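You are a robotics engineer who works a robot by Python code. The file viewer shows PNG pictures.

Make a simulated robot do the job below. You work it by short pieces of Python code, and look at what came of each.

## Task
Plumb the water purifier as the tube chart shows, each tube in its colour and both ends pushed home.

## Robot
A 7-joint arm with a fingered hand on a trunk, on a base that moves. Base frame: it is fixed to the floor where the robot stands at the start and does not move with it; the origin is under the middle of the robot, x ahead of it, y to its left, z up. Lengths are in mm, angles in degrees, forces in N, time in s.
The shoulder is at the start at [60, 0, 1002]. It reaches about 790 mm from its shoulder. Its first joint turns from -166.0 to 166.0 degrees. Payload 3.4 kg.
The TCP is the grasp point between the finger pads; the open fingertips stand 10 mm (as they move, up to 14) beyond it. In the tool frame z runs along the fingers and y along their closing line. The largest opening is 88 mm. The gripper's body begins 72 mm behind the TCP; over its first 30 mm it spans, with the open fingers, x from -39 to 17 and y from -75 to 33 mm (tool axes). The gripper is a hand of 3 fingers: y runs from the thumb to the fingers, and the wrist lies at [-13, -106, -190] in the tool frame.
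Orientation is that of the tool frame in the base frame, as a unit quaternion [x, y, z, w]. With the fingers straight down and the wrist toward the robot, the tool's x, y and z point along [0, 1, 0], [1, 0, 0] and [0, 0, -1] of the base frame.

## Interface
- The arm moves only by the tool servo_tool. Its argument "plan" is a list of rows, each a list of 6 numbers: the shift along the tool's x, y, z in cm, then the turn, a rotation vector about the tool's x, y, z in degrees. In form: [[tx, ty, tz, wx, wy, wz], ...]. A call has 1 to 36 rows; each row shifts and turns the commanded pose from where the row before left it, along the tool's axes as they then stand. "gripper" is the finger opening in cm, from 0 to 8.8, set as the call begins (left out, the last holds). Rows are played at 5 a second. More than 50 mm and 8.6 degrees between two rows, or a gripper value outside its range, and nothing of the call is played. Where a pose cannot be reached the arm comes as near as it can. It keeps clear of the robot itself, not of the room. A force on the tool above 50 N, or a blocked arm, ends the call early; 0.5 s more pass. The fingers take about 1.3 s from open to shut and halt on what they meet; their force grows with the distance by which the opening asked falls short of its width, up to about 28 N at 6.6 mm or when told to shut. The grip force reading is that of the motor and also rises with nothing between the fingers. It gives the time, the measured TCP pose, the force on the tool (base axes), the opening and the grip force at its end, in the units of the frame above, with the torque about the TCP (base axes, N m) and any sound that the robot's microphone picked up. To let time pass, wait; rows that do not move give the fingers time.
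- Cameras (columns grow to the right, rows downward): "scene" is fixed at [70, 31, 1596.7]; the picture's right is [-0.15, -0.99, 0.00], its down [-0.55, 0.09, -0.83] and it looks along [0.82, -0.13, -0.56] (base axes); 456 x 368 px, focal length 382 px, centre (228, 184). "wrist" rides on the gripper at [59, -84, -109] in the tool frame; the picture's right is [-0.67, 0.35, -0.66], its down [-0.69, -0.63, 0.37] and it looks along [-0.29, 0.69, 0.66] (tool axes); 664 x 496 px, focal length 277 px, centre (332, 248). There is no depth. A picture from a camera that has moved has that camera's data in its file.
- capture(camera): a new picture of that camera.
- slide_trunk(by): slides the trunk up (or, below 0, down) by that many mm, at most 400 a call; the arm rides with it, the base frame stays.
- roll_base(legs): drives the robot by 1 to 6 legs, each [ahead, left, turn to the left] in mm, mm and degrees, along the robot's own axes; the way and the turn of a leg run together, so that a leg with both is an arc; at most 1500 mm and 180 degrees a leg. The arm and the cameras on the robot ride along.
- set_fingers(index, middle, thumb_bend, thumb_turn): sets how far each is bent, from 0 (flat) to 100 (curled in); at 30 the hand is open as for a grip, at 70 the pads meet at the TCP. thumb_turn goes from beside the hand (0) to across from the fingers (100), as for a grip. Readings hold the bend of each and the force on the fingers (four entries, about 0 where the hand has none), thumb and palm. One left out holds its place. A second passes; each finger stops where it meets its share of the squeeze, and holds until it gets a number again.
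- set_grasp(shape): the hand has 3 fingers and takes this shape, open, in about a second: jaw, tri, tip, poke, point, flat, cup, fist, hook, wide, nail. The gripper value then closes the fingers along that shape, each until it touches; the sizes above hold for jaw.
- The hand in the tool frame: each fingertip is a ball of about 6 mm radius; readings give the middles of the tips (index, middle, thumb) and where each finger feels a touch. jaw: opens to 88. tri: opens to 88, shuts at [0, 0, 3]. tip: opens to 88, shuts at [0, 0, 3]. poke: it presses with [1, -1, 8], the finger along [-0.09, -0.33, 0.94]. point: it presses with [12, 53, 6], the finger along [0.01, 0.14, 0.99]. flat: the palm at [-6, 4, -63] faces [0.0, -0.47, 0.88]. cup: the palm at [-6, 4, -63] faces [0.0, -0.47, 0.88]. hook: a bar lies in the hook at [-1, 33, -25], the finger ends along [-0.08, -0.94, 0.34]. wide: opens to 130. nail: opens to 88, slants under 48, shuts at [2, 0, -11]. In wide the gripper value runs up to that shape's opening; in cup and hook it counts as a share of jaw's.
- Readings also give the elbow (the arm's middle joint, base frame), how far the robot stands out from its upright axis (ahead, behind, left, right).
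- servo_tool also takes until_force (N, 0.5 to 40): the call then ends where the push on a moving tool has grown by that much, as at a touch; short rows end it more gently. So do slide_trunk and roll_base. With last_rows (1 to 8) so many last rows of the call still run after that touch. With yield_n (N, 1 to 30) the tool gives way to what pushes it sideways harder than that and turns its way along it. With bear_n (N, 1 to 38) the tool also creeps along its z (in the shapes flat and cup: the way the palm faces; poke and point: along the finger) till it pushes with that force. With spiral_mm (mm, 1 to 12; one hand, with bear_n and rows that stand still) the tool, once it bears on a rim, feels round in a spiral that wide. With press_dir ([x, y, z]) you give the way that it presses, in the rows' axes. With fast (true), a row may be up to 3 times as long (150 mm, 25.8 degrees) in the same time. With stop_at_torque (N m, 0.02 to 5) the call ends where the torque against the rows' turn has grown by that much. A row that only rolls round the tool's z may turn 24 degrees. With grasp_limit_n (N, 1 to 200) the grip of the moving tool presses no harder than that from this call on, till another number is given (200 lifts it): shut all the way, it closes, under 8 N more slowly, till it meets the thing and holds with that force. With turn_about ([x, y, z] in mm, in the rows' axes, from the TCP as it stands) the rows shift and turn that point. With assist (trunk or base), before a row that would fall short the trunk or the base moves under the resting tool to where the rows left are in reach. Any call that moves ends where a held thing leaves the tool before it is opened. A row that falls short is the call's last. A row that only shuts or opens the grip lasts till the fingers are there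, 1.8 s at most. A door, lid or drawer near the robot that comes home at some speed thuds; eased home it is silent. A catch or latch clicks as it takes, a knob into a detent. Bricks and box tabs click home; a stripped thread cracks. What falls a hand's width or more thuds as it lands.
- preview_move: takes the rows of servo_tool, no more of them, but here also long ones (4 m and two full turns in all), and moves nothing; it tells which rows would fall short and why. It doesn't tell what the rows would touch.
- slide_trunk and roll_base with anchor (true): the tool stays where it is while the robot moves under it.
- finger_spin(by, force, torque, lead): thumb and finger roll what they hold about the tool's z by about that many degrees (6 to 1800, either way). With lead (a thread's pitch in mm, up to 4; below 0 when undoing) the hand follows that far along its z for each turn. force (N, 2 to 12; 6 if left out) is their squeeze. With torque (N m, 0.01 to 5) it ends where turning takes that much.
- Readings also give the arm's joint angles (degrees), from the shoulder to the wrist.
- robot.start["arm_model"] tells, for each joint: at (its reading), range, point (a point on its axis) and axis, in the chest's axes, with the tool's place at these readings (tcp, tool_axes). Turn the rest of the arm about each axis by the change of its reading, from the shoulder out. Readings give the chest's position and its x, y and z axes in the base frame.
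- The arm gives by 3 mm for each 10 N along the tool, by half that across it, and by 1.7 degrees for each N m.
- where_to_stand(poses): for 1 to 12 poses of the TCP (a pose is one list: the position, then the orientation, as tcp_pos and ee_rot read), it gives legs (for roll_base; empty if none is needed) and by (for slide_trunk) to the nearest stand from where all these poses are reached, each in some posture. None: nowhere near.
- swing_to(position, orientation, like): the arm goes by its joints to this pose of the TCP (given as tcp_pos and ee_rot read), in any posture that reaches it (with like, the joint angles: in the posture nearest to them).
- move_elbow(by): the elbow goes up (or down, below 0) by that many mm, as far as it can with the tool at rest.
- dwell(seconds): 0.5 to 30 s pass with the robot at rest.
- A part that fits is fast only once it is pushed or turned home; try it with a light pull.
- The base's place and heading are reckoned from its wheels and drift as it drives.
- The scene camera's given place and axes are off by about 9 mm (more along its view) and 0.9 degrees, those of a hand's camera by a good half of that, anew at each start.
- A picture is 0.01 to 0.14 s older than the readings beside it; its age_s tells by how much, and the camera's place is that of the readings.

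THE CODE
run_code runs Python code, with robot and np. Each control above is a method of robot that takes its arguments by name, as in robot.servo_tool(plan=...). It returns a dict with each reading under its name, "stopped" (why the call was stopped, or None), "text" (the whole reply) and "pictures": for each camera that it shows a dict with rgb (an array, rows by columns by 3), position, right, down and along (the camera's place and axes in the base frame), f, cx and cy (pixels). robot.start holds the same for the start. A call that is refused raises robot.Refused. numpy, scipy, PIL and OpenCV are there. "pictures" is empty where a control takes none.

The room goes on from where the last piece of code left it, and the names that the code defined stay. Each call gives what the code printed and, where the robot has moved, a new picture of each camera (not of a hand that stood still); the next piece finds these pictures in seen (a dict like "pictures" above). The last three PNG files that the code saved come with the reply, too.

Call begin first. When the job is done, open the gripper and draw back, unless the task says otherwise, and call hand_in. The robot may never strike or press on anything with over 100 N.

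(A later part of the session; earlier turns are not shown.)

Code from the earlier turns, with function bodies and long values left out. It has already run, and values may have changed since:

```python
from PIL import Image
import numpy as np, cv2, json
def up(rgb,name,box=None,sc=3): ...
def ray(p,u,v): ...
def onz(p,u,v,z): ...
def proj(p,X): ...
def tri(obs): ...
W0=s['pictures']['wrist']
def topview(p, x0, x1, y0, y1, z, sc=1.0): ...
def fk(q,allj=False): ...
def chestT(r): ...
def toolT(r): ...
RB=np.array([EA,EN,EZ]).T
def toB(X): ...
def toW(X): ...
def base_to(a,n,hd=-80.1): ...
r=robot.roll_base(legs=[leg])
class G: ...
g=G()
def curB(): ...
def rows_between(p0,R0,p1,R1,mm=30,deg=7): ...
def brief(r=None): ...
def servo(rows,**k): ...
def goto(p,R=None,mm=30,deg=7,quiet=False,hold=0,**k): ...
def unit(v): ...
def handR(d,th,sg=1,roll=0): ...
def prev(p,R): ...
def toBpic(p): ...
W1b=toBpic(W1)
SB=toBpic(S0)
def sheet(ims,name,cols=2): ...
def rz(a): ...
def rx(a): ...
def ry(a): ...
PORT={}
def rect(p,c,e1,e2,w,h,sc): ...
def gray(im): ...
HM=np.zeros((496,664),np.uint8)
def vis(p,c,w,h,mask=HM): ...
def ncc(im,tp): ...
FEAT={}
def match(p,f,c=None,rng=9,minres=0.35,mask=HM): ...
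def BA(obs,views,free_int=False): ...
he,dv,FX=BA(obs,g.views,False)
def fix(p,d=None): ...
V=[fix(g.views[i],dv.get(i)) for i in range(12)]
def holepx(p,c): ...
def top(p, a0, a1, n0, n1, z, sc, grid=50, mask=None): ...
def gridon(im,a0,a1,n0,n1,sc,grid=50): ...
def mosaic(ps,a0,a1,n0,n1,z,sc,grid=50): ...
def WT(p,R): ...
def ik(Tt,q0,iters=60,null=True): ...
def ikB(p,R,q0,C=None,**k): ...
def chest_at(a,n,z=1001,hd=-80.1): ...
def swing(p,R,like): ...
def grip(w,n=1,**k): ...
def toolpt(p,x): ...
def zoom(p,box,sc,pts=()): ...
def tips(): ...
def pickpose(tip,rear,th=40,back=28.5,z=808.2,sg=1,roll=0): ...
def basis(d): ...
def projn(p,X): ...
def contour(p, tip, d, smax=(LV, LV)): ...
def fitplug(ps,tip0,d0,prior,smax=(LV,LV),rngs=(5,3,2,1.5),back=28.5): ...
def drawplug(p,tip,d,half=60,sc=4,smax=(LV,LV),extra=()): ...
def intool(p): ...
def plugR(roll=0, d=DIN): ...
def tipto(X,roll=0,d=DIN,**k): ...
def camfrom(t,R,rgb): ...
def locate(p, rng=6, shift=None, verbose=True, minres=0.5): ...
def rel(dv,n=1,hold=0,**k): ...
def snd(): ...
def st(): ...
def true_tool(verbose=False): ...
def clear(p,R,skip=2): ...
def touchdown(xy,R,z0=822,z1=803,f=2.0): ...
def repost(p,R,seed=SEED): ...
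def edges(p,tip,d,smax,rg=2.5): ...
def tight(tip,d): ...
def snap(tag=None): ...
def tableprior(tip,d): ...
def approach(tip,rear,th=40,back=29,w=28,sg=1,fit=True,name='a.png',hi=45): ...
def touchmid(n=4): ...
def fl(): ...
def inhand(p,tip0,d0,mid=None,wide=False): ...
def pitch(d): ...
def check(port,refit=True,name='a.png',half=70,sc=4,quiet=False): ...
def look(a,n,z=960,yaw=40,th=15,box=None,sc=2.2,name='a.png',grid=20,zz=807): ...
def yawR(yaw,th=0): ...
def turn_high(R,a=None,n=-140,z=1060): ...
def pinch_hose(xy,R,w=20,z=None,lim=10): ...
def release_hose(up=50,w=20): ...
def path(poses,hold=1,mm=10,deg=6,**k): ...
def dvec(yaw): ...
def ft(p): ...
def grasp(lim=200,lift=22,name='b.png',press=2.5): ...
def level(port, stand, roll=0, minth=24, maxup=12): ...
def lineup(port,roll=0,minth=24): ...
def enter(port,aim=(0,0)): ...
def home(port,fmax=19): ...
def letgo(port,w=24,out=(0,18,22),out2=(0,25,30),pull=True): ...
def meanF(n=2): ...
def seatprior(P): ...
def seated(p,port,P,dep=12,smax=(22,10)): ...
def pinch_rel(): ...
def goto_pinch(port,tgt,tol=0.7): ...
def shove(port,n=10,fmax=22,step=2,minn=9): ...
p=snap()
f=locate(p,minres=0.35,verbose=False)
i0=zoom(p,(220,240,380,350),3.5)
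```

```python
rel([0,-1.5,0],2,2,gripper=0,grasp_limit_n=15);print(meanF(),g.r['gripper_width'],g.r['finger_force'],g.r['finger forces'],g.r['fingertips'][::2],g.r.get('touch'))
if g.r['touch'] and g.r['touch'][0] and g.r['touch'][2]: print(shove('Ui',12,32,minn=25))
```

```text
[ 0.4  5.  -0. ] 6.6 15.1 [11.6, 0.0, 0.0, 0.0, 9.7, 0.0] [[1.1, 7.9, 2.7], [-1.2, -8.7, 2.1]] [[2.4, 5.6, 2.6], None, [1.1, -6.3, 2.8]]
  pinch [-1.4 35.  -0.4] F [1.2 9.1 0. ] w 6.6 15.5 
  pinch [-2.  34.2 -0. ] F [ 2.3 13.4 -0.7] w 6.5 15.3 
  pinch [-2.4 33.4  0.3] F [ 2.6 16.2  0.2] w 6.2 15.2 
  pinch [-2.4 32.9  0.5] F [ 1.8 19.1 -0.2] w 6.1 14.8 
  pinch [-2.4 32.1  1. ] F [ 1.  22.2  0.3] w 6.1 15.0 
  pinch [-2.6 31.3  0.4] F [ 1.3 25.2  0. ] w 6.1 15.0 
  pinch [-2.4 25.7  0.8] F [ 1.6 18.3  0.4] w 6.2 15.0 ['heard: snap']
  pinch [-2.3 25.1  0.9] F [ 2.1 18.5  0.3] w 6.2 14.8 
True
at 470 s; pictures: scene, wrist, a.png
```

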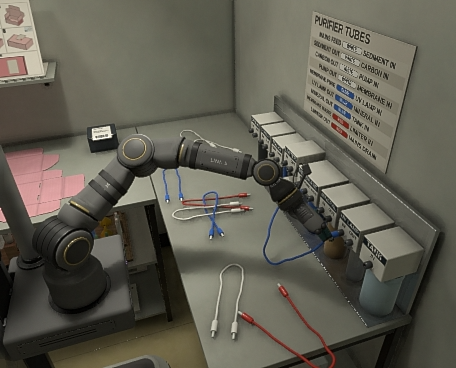

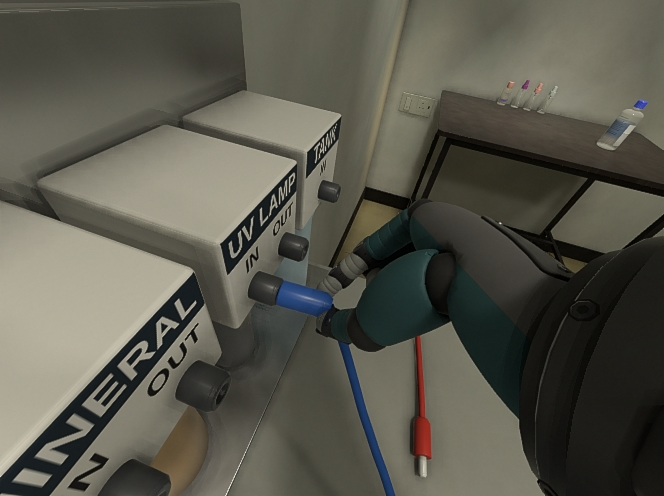

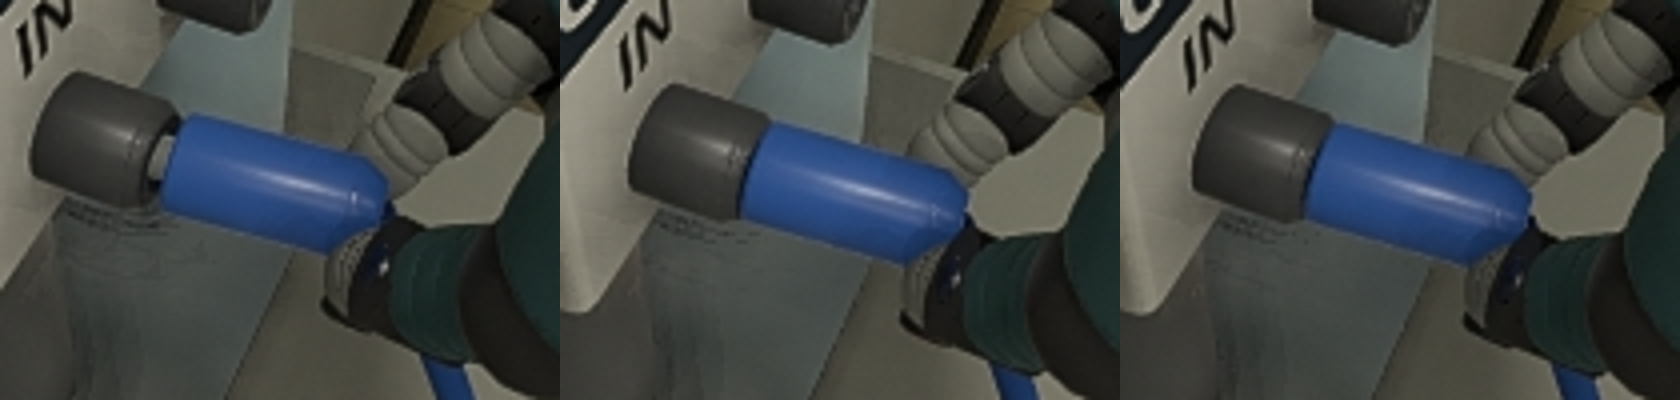

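```python
rel([0,8,0],3,0);grip(22,2,grasp_limit_n=200);rel([0,6,0],1,2)
p=snap();f=locate(p,minres=0.35,verbose=False);g.P=f(PORT['Ui']);tp,d=seated(p,'Ui',g.P,12)
Image.fromarray(drawplug(p,tp,d,half=70,sc=4,smax=(22,10))).save('a.png')
rel([0,18,25],3,0);rel([0,40,35],2,1);g.done.append('Ui')
def tapered(port,fmax=36,out=(0,18,25),out2=(0,40,35),w=22):
    # plug is part-way in and let go: push it home from its rear taper
    p=goto_pinch(port,[0,43,-0.7]);tp,d=seated(p,port,g.P,7.5)
    if (tp-g.P)[1]<-11.5: print('already home');return True
    grip(8.5,3,grasp_limit_n=15)
    rel([0,-14,0],14,0,until_force=5);print(meanF(),g.r.get('touch'))
    t=g.r.get('touch')
    if not(t and t[0] and t[2]):
        rel([0,-2,0],2,2);print(meanF(),g.r.get('touch'))
    rel([0,-1.5,0],2,2,gripper=0,grasp_limit_n=15);print(meanF(),g.r['gripper_width'],g.r.get('touch'))
    t=g.r.get('touch')
    if not(t and t[0] and t[2]): print('no two-sided hold');return False
    return shove(port,16,fmax,minn=22)
def finish(port,w=22,out=(0,18,25),out2=(0,40,35)):
    rel([0,max(0,g.F[1]*0.45),0],3,0);grip(w,2,grasp_limit_n=200);rel([0,5,0],1,2)
    p=snap();f=locate(p,minres=0.35,verbose=False)
    if f: g.P=f(PORT[port])
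    tp,d=seated(p,port,g.P,12)
    Image.fromarray(drawplug(p,tp,d,half=70,sc=4,smax=(22,10))).save('b.png')
    if (tp-g.P)[1]<-11.3:
        rel(out,3,0);rel(out2,2,1);g.done.append(port);print('DONE',g.done)
pa=look(-330,-130,1000,yaw=60,th=5,box=(-420,100,-380,20),sc=2,name='b.png')
```

```text
seat [  0.4 -11.8  -0.4] [  0.8 -57.3   0. ] 10.5
t 479.0 B [-330.7 -125.5  998.9] F [ 0.  -1.  -0.6] w 22.7 ff 0.0 q [-123.   25. -116.  119.    4.   40.   40.] 
   err [-0.7  4.5 -1.1] 0.41
t 479.0 B [-330.7 -125.5  998.9] F [ 0.  -1.  -0.6] w 22.7 ff 0.0 q [-123.   25. -116.  119.    4.   40.   40.]
at 479 s; pictures: scene, wrist, a.png, b.png
```

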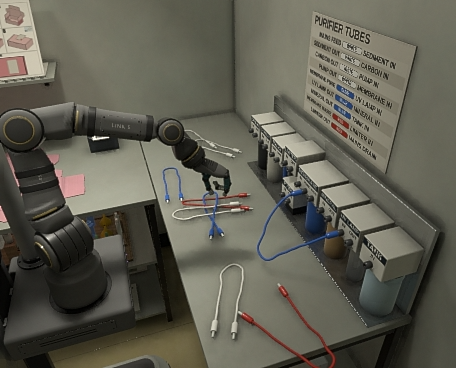

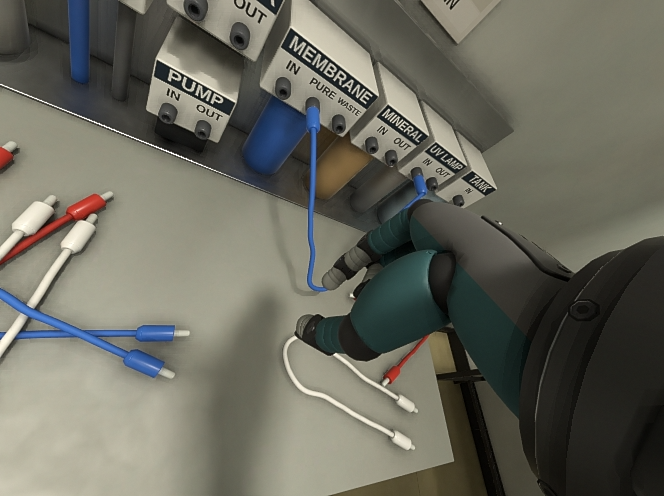

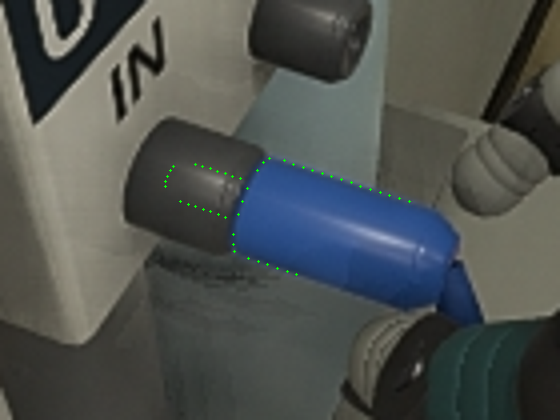

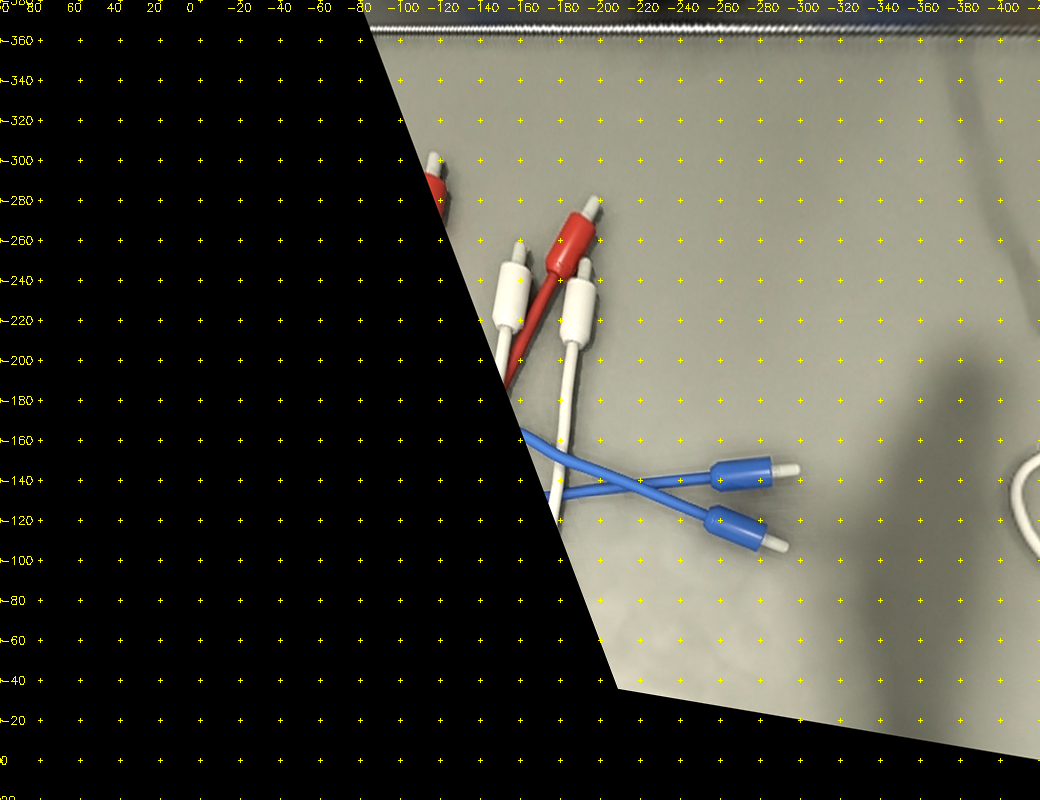

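```python
W0b=fix(toBpic(W0));W1f=fix(W1b)
up(W0['rgb'],'a.png',(0,0,400,496),2.5)
up(seen['scene']['rgb'],'b.png',(0,170,260,368),4)
print(W0b['position'],W1f['position'])
```

```text
[-879.1  215.3 1173.9] [-344.3   81.9 1172.9]
at 479 s; pictures: a.png, b.png
```

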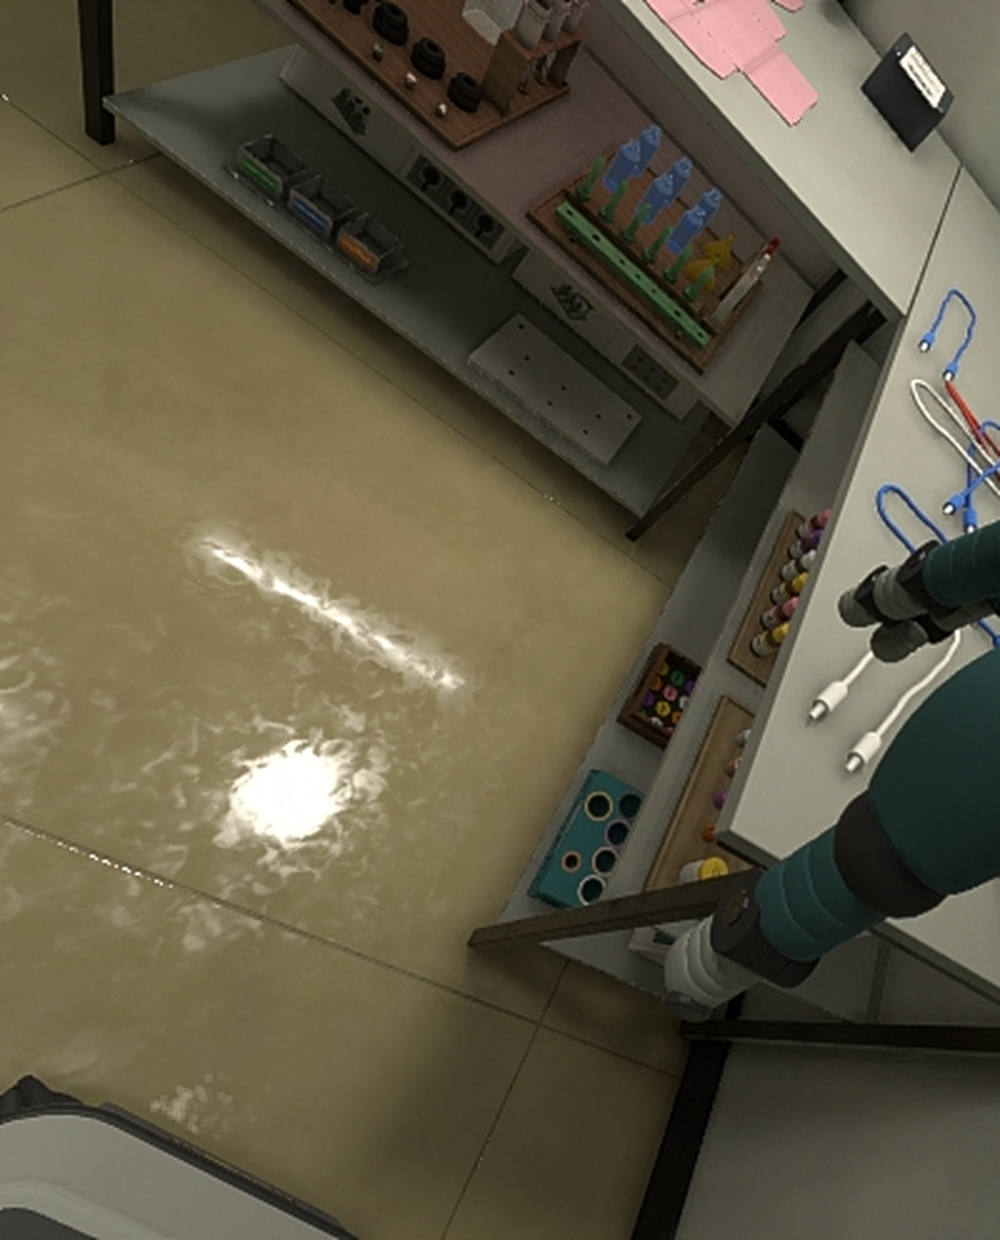

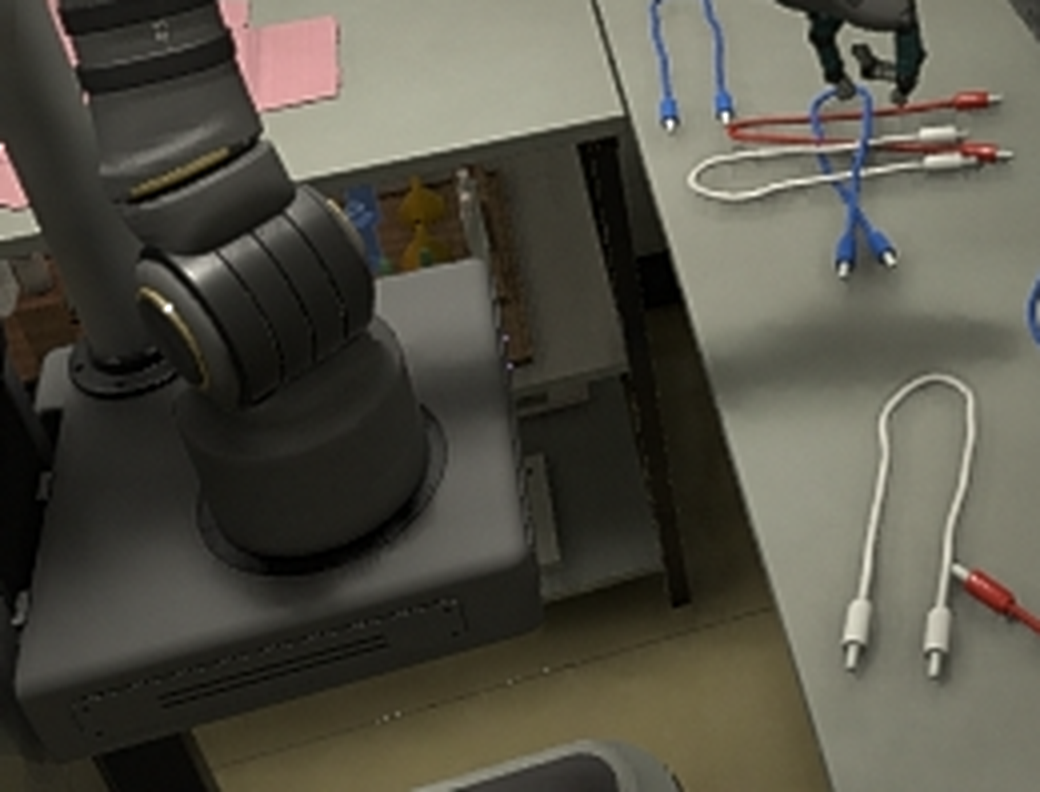

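```python
def P0(u,v,z): return onz(W0b,u/2.5,v/2.5,z)
print('left bench leg foot',P0(630,540,0),P0(100,142,0),'scene',onz(SB,680/4,170+605/4,0))
print('main leg foot',P0(472,945,0))
print('top edges',P0(905,318,800),P0(720,835,800),P0(620,0,800))
for z in (80,100,130,160): print(z,'left low shelf',P0(640,517,z),P0(105,100,z),'main low shelf',P0(498,922,z),P0(668,590,z),P0(762,428,z))
print(tri([(W0b,640/2.5,517/2.5),(SB,665/4,170+575/4)]),tri([(W0b,735/2.5,428/2.5),(SB,625/4,170+375/4)]),tri([(W0b,905/2.5,318/2.5),(SB,625/4,170+115/4)]))
for z in (800,850): print('platform',onz(SB,485/4,170+260/4,z),onz(SB,528/4,170+555/4,z),onz(SB,20/4,170+695/4,z))
```

```text
left bench leg foot [71.7 29.3  0. ] [  77.8 1013.7    0. ] scene [51.4  2.2  0. ]
main leg foot [-707.2  -84.9    0. ]
top edges [-25.1  16.3 800. ] [-720.8   17.1  800. ] [-21.6 445.7 800. ]
80 left low shelf [69.9 49.3 80. ] [  81.9 1007.9   80. ] main low shelf [-681.8  -81.1   80. ] [-37.4 -70.7  80. ] [555.  -86.3  80. ]
100 left low shelf [ 52.5  52.3 100. ] [ 64.3 993.4 100. ] main low shelf [-685.4  -75.7  100. ] [-52.8 -65.5 100. ] [528.7 -80.8 100. ]
130 left low shelf [ 26.5  56.9 130. ] [ 38.  971.7 130. ] main low shelf [-690.8  -67.6  130. ] [-75.8 -57.6 130. ] [489.4 -72.5 130. ]
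160 left low shelf [  0.5  61.5 160. ] [ 11.6 950.  160. ] main low shelf [-696.2  -59.4  160. ] [-98.9 -49.8 160. ] [450.1 -64.3 160. ]
(array([144.8,  21.2, -30.9]), [20.5, 20.5]) (array([ 46.8,  38.5, 419. ]), [14.0, 14.0]) (array([-15.6,   6. , 790.9]), [8.8, 8.8])
platform [-191.2  136.5  800. ] [-481.8  139.2  800. ] [-486.3  427.9  800. ]
platform [-251.1  134.9  850. ] [-523.5  137.4  850. ] [-527.7  407.9  850. ]
at 479 s; pictures: none, as the robot has not moved
```

```python
goto([-400,-120,1060],yawR(40,10),quiet=True)
repost(np.array([-400,-130,1060.]),yawR(40,10),[0,0,0,100,-30,60,70])
def roll_to(a,n):
    global r
    r=g.r;leg=base_to(a,n,np.degrees(np.arctan2(EA_()[1],EA_()[0]))-90);print('leg',np.round(leg,1))
    g.r=robot.roll_base(legs=[leg]);print(g.r['stopped'],g.r['robot x, y, heading'],g.r['stands out'],toB(g.r['chest position']));brief()
def EA_(): return RB[:,0]
roll_to(-258,243)
goto([-330,-220,960],yawR(50,15),hold=2)
p=snap();f=locate(p,rng=14)
```

```text
to [ -2. -12.   8. 112. -31.  56.  75.] 0.0 path min [-417.8 -130.7  936.4] max [-400.  -119.3 1060.5]
t 484.9 B [-399.5 -130.1 1059.7] F [ 0.1 -0.1  0.2] w 22.7 ff 0.0 q [ -2. -12.   8. 112. -30.  56.  74.] 
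leg [ 75.7 145.9   0. ]
None [922.8, 316.9, -80.2] [479.0, 272.0, 276.0, 266.0] [-253.8  245.7 1002.4]
t 486.6 B [-253.6 -205.8 1060.6] F [0.  0.2 0.2] w 22.7 ff 0.1 q [ -2. -12.   8. 112. -30.  56.  74.] 
t 488.3 B [-331.1 -220.5  959.7] F [0.4 1.1 0.3] w 22.7 ff 0.1 q [  2.  -7.  -8. 126. -21.  22.  51.] 
   err [-1.1 -0.5 -0.3] 0.32
locate 14 feat; cost 0.4 shift [ 0.1  0.6 -0.4] rot [-0.  -0.  -0.1]
at 488 s; pictures: scene, wrist
```

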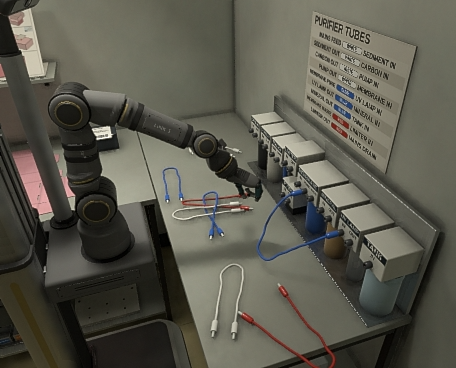

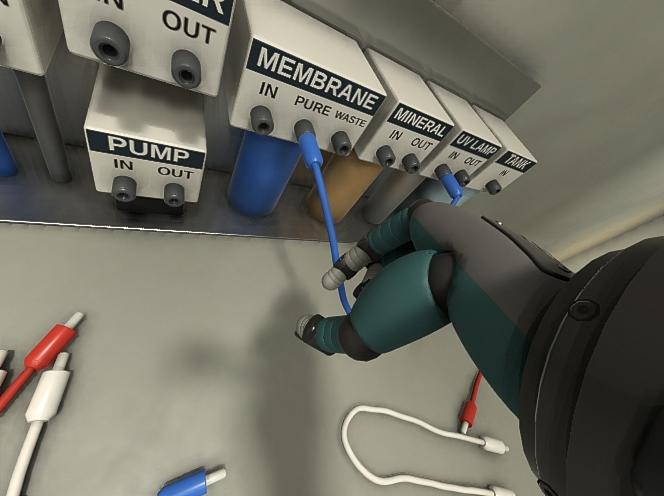

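```python
FV=[]
for p_,R_ in (([-130,-150,1000],yawR(70,0)),([-30,-240,960],yawR(65,15)),([60,-250,960],yawR(60,15)),([150,-220,980],yawR(75,15)),([130,-60,1000],yawR(100,10))):
    goto(p_,R_,hold=2,quiet=True);brief();FV.append(snap())
sheet([p['rgb'] for p in FV[1:]],'a.png')
Image.fromarray(mosaic(FV,-320,560,-420,260,805,1.4,50)).save('b.png')
```

```text
t 490.6 B [-129.2 -146.8 1000. ] F [ 0.1 -0.6 -0.3] w 22.7 ff 0.0 q [-10. -15.  20. 124. -30.  49.  66.] 
t 492.6 B [ -31.5 -242.   961. ] F [0.4 0.5 0.2] w 22.7 ff 0.1 q [-12.  11.  25. 107. -48.  41.  97.] 
t 493.8 B [  61.2 -251.3  959.1] F [-0.4  0.4  0.4] w 22.7 ff 0.1 q [-26.  28.  26.  86. -54.  58. 108.] 
t 495.2 B [ 149.4 -219.7  980.5] F [-0.4 -0.4 -0.1] w 22.7 ff 0.1 q [-33.  33.  29.  75. -55.  59.  97.] 
t 496.9 B [131.5 -58.7 998.9] F [-0.3  0.2  0.4] w 22.7 ff 0.1 q [-28.   4.  39. 107. -40.  47.  81.]
at 497 s; pictures: scene, wrist, a.png, b.png
```

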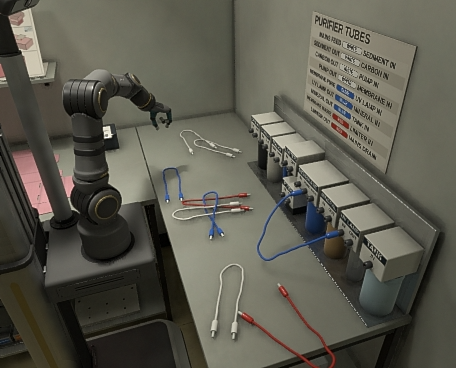

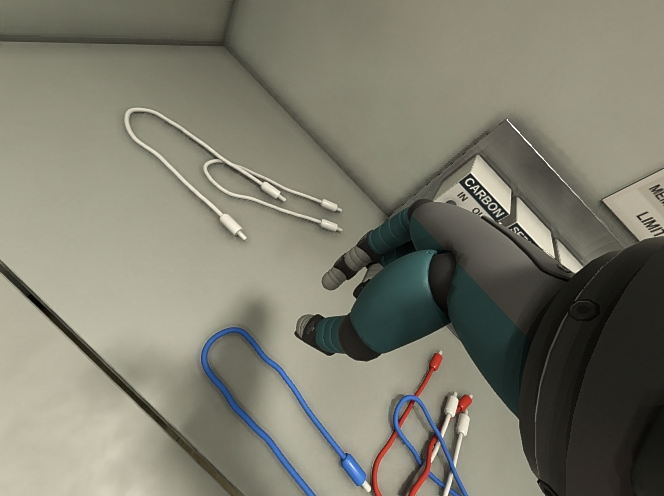

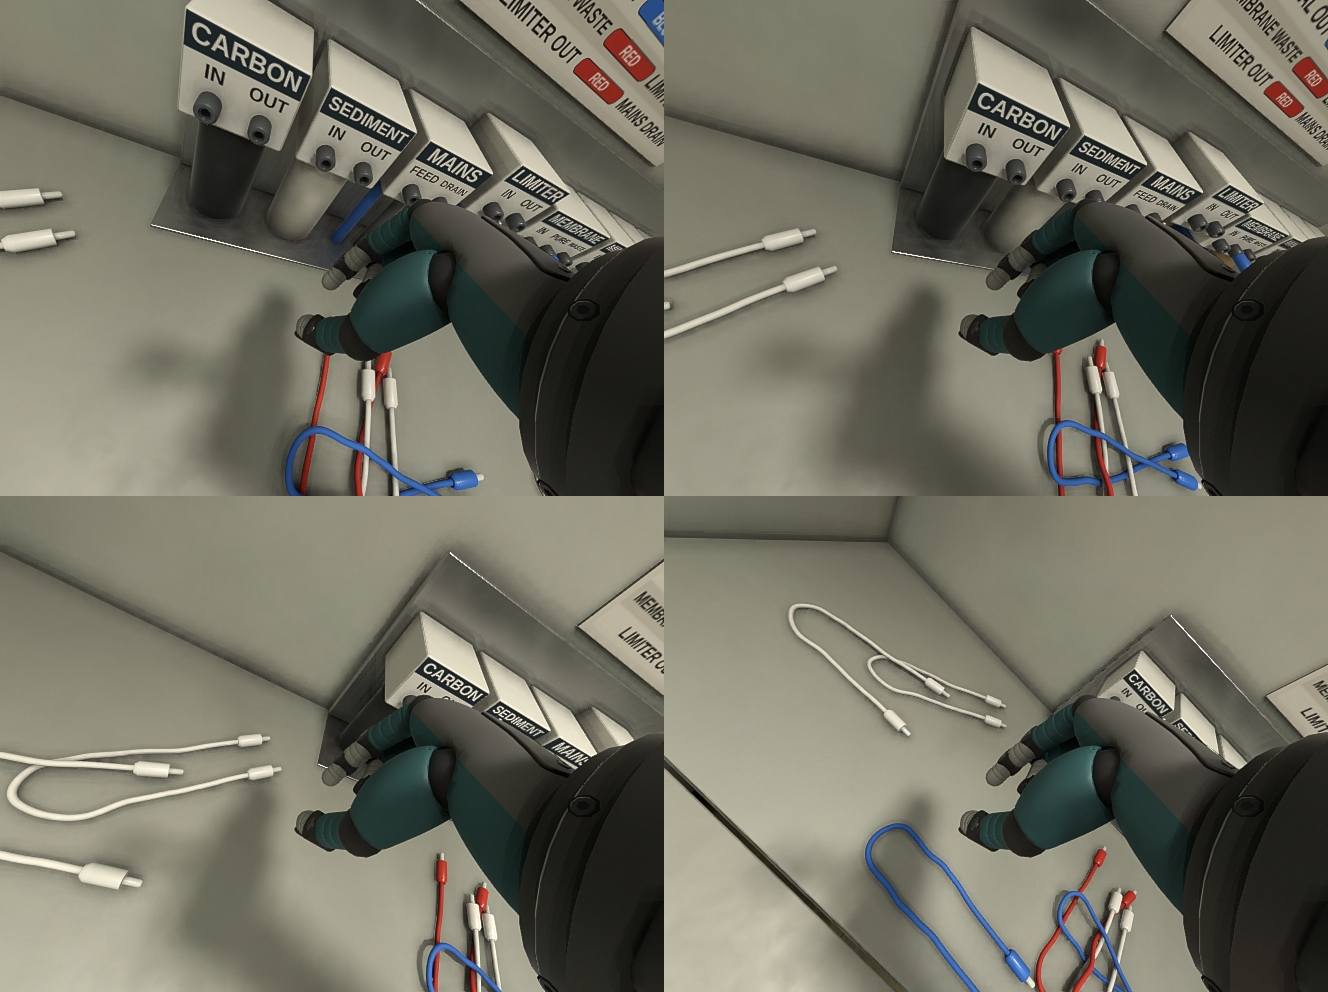

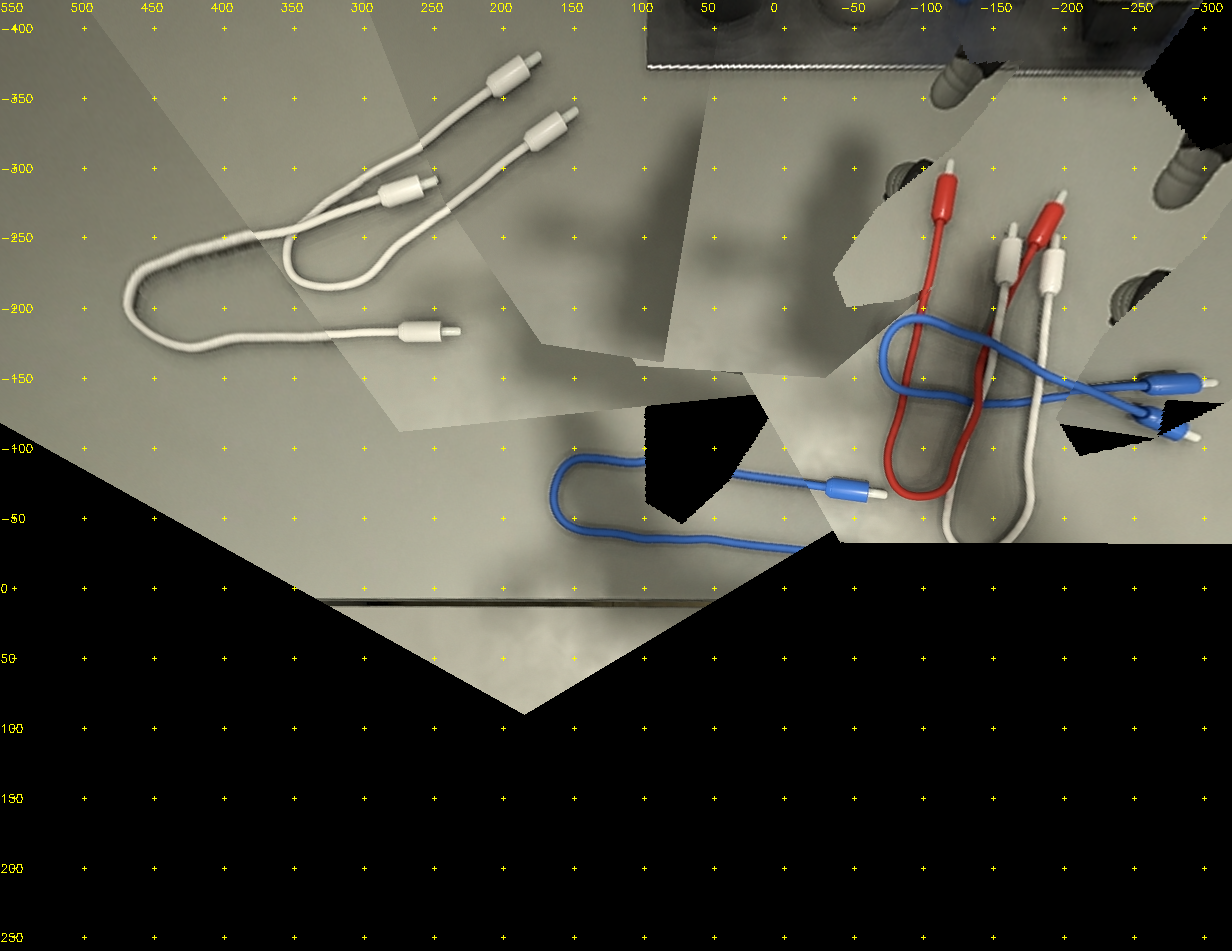

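```python
def corrected(p,**k):
    f=locate(p,**k)
    if f is None: return None
    o=f(np.zeros(3));M=np.array([f(e)-o for e in np.eye(3)]).T;q=dict(p);q['position']=M.T@(p['position']-o)
    for kk in('right','down','along'): q[kk]=M.T@p[kk]
    return q
CV=[corrected(p,minres=0.35) for p in FV[1:3]]+[V[7],V[5]]
for n in ('Ci','Co'):
    for k,(dz,w,h) in dict(l=(21,30,14),t=(41,34,20)).items():
        c=np.array([PORT[n][0],-385.,960+dz])
        FEAT[n+k]=dict(c=c,w=w,h=h,tp=cv2.GaussianBlur(gray(rect(CV[0],c,[-1,0,0],[0,0,-1],w,h,3)),(0,0),1.5))
        ob=[(q,*m) for q in CV for m in [match(q,n+k)] if m is not None]
        o,d=ray(CV[0],*proj(CV[0],c));print(n+k,len(ob),tri(ob) if len(ob)>1 else None)
for n in ('Ci','Co','Si','So'):
    ob=[]
    for q in CV:
        c=PORT[n].copy();u,v=proj(q,c)
        if 8<u<655 and 8<v<488 and not HM[int(v),int(u)] and unit(q['position']-c)[1]>0.66: ob.append((q,*holepx(q,c)[0]))
    print(n,PORT[n],len(ob),tri(ob))
```

```text
locate 14 feat; cost 0.8 shift [-0.5  0.7  0.3] rot [ 0.  -0.   0.1]
locate 9 feat; cost 1.4 shift [-1.7  0.5 -0.8] rot [ 0.  -0.1  0. ]
Cil 2 (array([  62. , -385.2,  980.9]), [0.1, 0.1])
Cit 2 (array([  62. , -385.1, 1000.9]), [0.0, 0.0])
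Col 3 (array([  23.9, -384.8,  981.2]), [0.0, 0.1, 0.1])
Cot 3 (array([  23.9, -385. , 1001. ]), [0.0, 0.0, 0.1])
Ci [  62.  -369.   959.4] 3 (array([  62.3, -369. ,  959.2]), [0.2, 0.1, 0.1])
Co [  23.9 -369.   959.4] 4 (array([  24.1, -369.1,  959.1]), [0.1, 0.1, 0.2, 0.2])
Si [ -33.2 -369.   959.4] 3 (array([ -33.4, -369. ,  959.2]), [0.1, 0.3, 0.2])
So [ -71.3 -369.   959.4] 3 (array([ -71.5, -369.1,  959.1]), [0.0, 0.2, 0.3])
at 497 s; pictures: none, as the robot has not moved
```

```python
FX.update(Cil=np.array([62,-385.1,980.9]),Cit=np.array([62,-385.1,1000.9]),Col=np.array([23.9,-384.9,981.1]),Cot=np.array([23.9,-385,1001.]))
PORT['Ci']=np.array([62.2,-369,959.3]);PORT['Co']=np.array([24.1,-369,959.2]);PORT['Si']=np.array([-33.3,-369,959.2]);PORT['So']=np.array([-71.4,-369,959.2])
R=yawR(178,0)
goto([-50,-150,1020],yawR(140,0),quiet=True);goto([-70,-165,960],R)
goto([-70,-165,850],R,hold=2,gripper=1.6)
p=snap();Image.fromarray(np.hstack([top(p,-140,-20,-220,-100,807,4,10),top(FV[0],-140,-20,-220,-100,807,4,10),top(FV[1],-140,-20,-220,-100,807,4,10)])).save('a.png')
```

```text
t 500.5 B [ -70.  -166.6  961.1] F [-0.8  0.3 -0.2] w 22.7 ff 0.0 q [-23.   9. -11. 107.  43.  62. -96.] 
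   err [ 0.  -1.6  1.1] 0.39
t 502.0 B [ -70.  -165.   847.6] F [-0.2 -0.5  0.4] w 15.1 ff 0.0 q [ -19.   21.   -8.  115.   55.   50. -115.] 
   err [-0.  -0.  -2.4] 0.39
at 502 s; pictures: scene, wrist, a.png
```

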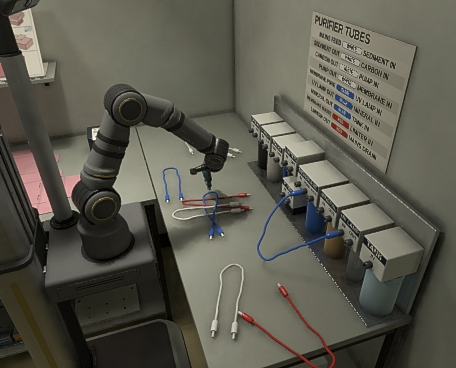

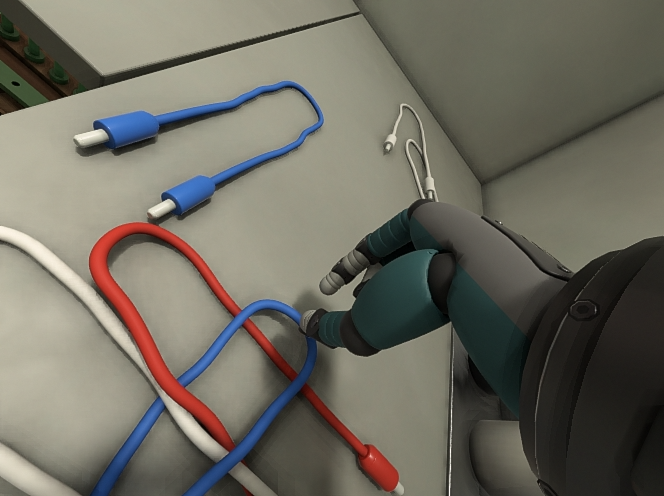

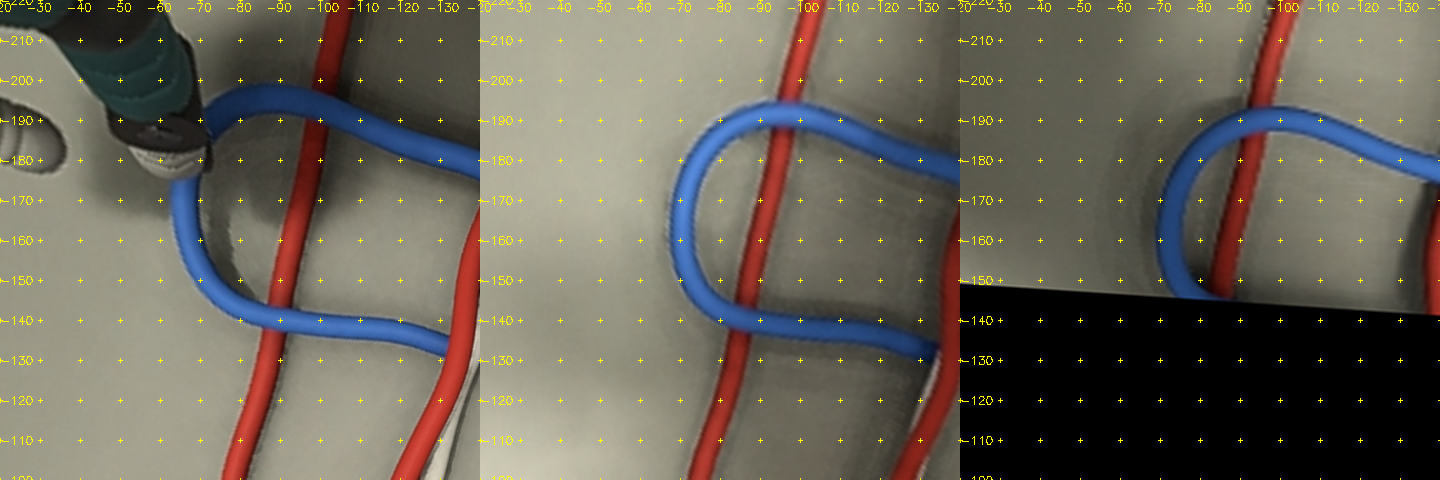

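```python
pinch_hose((-70,-165),R,w=16,z=815.5,lim=12)
ims=[]
for i in range(3):
    rel([82,6,0],10,0,until_force=4);brief();ims.append(robot.capture(camera='scene')['pictures']['scene']['rgb'][130:280,130:300])
    if g.r['stopped']: break
sheet([cv2.resize(i,None,fx=3,fy=3,interpolation=cv2.INTER_CUBIC) for i in ims],'a.png',3)
```

```text
t 504.2 B [ -68.9 -166.6  815.8] F [ 0.3  0.6 -0.5] w 15.9 ff 0.0 q [ -18.   26.   -6.  115.   59.   46. -120.] 
0.0 [0.1, 0.0, 0.0, 0.0, 0.1, 0.0]
t 510.1 B [  13.2 -159.   816.4] F [-0.4  0.7 -0.7] w 0.0 ff 12.2 q [ -26.   28.   -1.  110.   59.   40. -110.] 
t 514.2 B [  96.3 -152.9  816.7] F [-0.5  0.5  0.4] w 0.0 ff 11.6 q [-36.  35.  -1.  99.  57.  36. -98.] 
t 518.2 B [ 178.3 -146.6  815.3] F [ 0.2  0.4 -0.1] w 0.0 ff 12.2 q [-46.  44.  -2.  84.  51.  35. -82.]
at 518 s; pictures: scene, wrist, a.png
```

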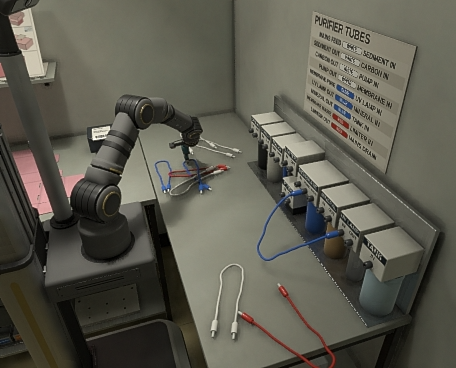

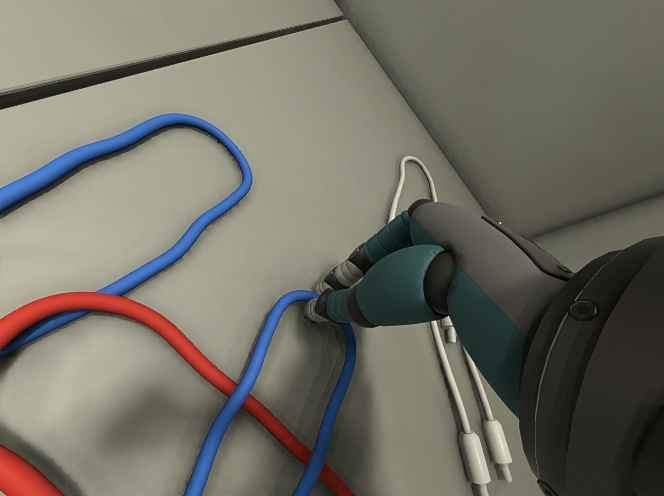

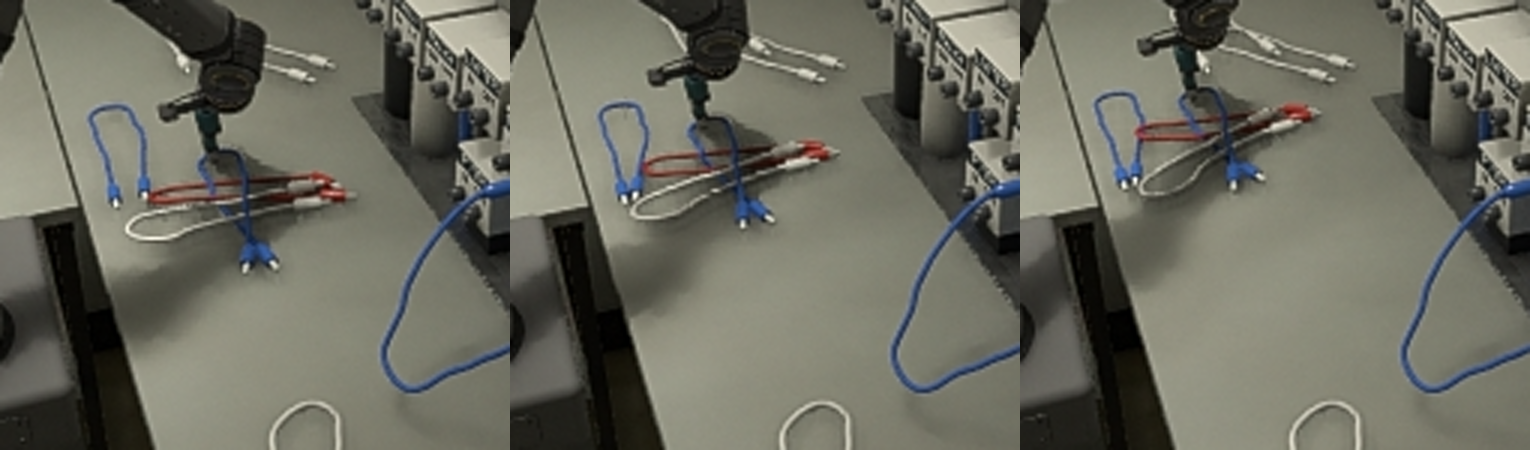

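```python
def sc(box=(110,90,300,280),k=2.6): 
    im=robot.capture(camera='scene')['pictures']['scene']['rgb'][box[1]:box[3],box[0]:box[2]];return cv2.resize(im,None,fx=k,fy=k,interpolation=cv2.INTER_CUBIC)
ims=[]
for dv in ([-5,0,60],[-20,0,55],[-25,0,45]):
    rel(dv,8,2);brief();ims.append(sc())
sheet(ims,'a.png',3)
```

```text
t 520.8 B [ 175.  -145.5  877.1] F [-0.7  0.2  0.3] w 0.0 ff 12.6 q [-49.  36.  -7.  84.  47.  42. -76.] 
t 522.9 B [ 152.7 -144.5  933. ] F [-0.2  0.  -0.4] w 0.0 ff 11.7 q [-49.  29.  -9.  85.  43.  48. -71.] 
t 525.5 B [ 128.5 -144.7  976.2] F [-0.5 -0.3  0.3] w 0.0 ff 12.0 q [-47.  22. -10.  86.  40.  53. -69.]
at 526 s; pictures: scene, wrist, a.png
```

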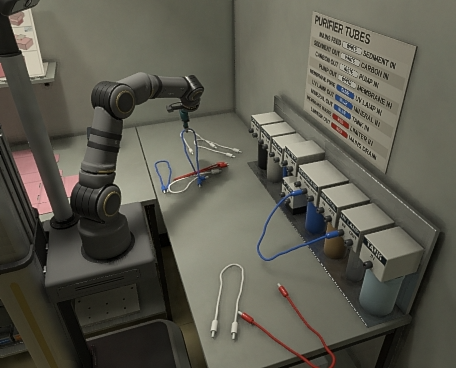

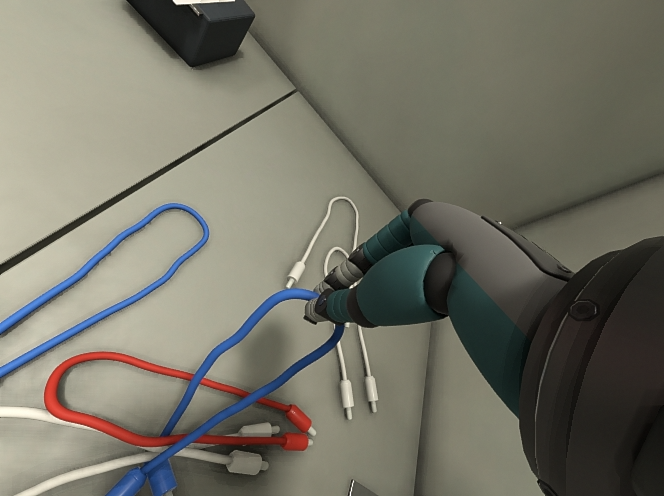

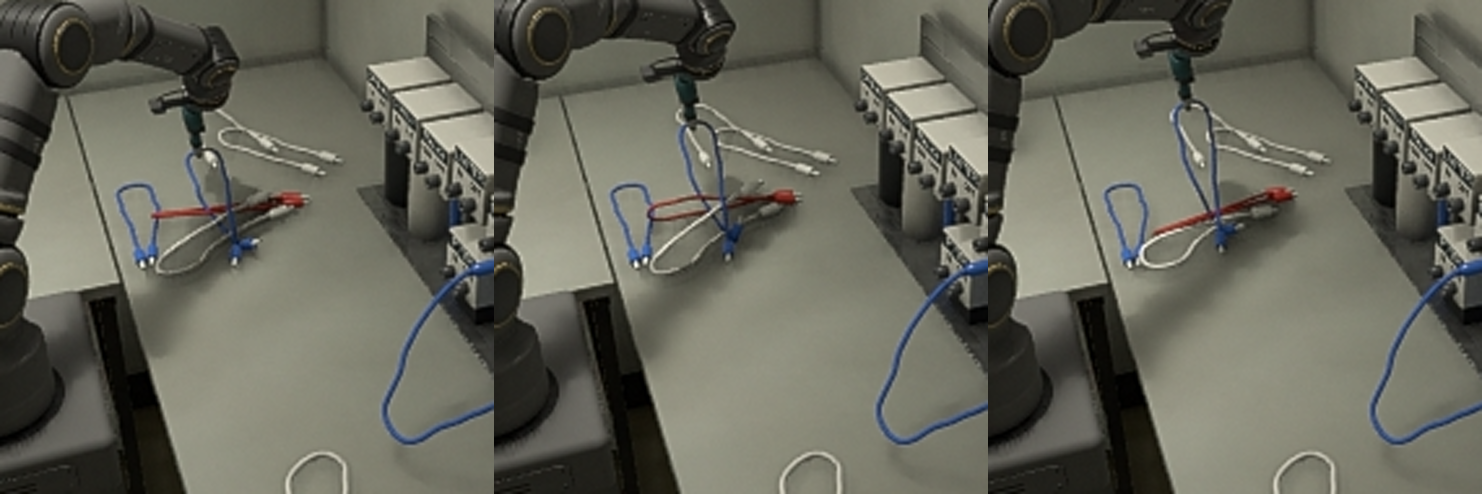

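```python
ims=[]
R0=curB()[1]
goto([85,-145,1010],ry(-18)@R0,mm=8,deg=3,hold=3);ims.append(sc())
goto([50,-145,1035],ry(-36)@R0,mm=8,deg=3,hold=3);ims.append(sc())
sheet(ims,'a.png',3)
```

```text
t 528.0 B [  84.2 -146.5 1011.5] F [-0.1  0.4 -0.8] w 0.0 ff 11.9 q [-35.  12.  -8. 102.  65.  55. -95.] 
   err [-0.8 -1.5  1.5] 0.11
t 530.0 B [  50.8 -145.8 1034.7] F [ 0.2 -0.1 -0.5] w 0.0 ff 11.9 q [ -26.    8.   -9.  113.   86.   66. -116.] 
   err [ 0.8 -0.8 -0.3] 0.4
at 530 s; pictures: scene, wrist, a.png
```

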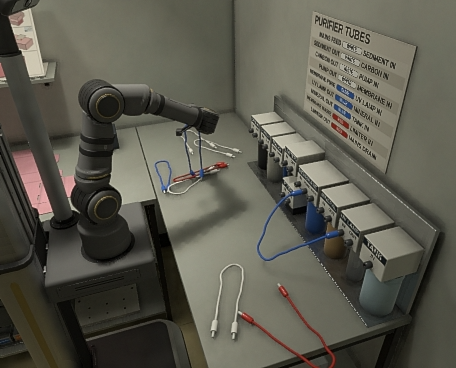

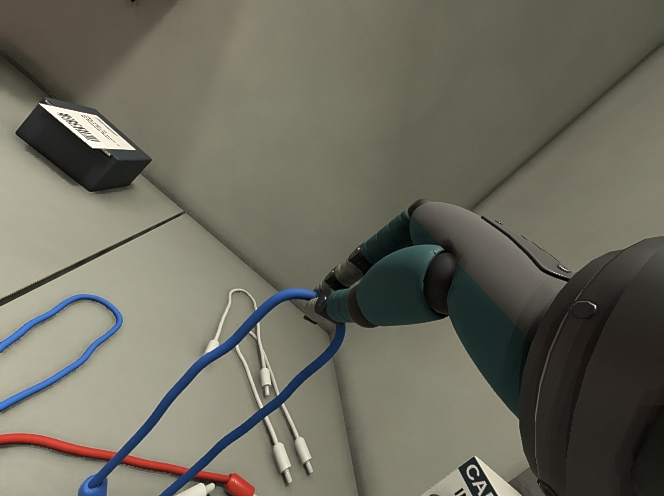

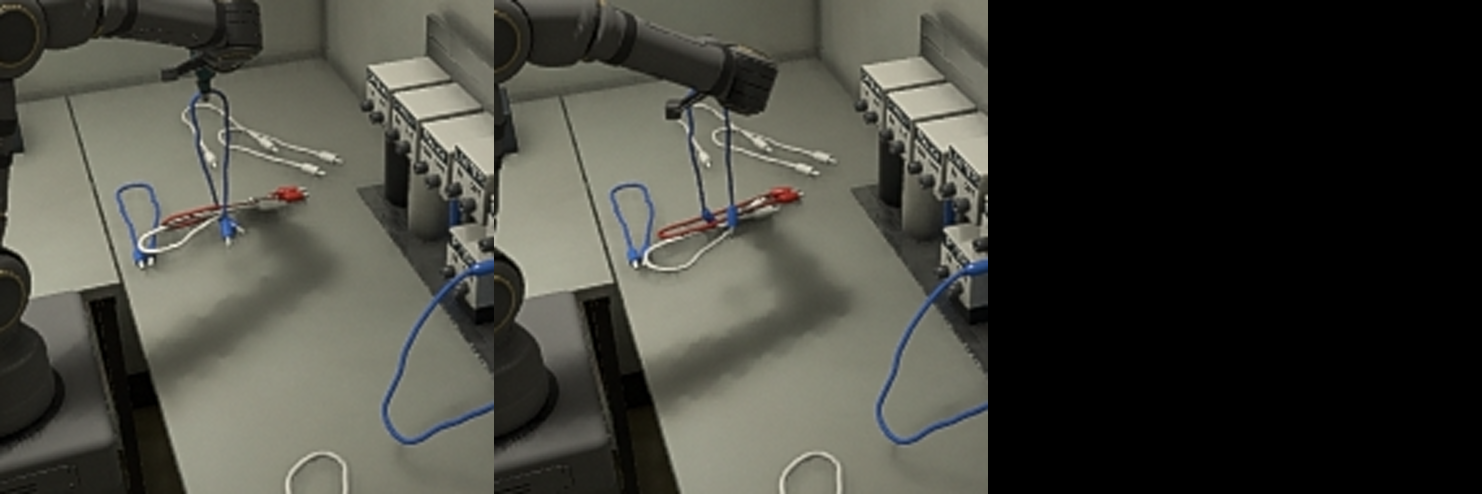

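```python
ims=[]
Rh=curB()[1]
goto([60,-140,1085],Rh,mm=12,hold=2);ims.append(sc((60,70,300,280),2))
goto([90,85,1085],Rh,mm=15,hold=6);ims.append(sc((60,70,300,280),2))
print(ikB([290,85,812],R0,g.r['joint angles'])[:2])
sheet(ims,'a.png',3)
```

```text
t 531.8 B [  60.8 -137.7 1084.9] F [ 0.8  0.3 -0.7] w 0.0 ff 12.3 q [ -27.    4.   -8.  109.   82.   65. -106.] 
   err [ 0.8  2.3 -0.1] 0.18
t 537.2 B [  88.6   82.8 1085.2] F [ 0.3 -0.6 -0.8] w 0.0 ff 12.1 q [-42. -37.   8. 143.  89.  40. -95.] 
   err [-1.4 -2.2  0.2] 0.0
(array([ -34.9,   59.4,   60. ,   90.8,   99.2,  -31.2, -141.6]), np.float64(5.145877046008063e-09))
at 538 s; pictures: scene, wrist, a.png
```

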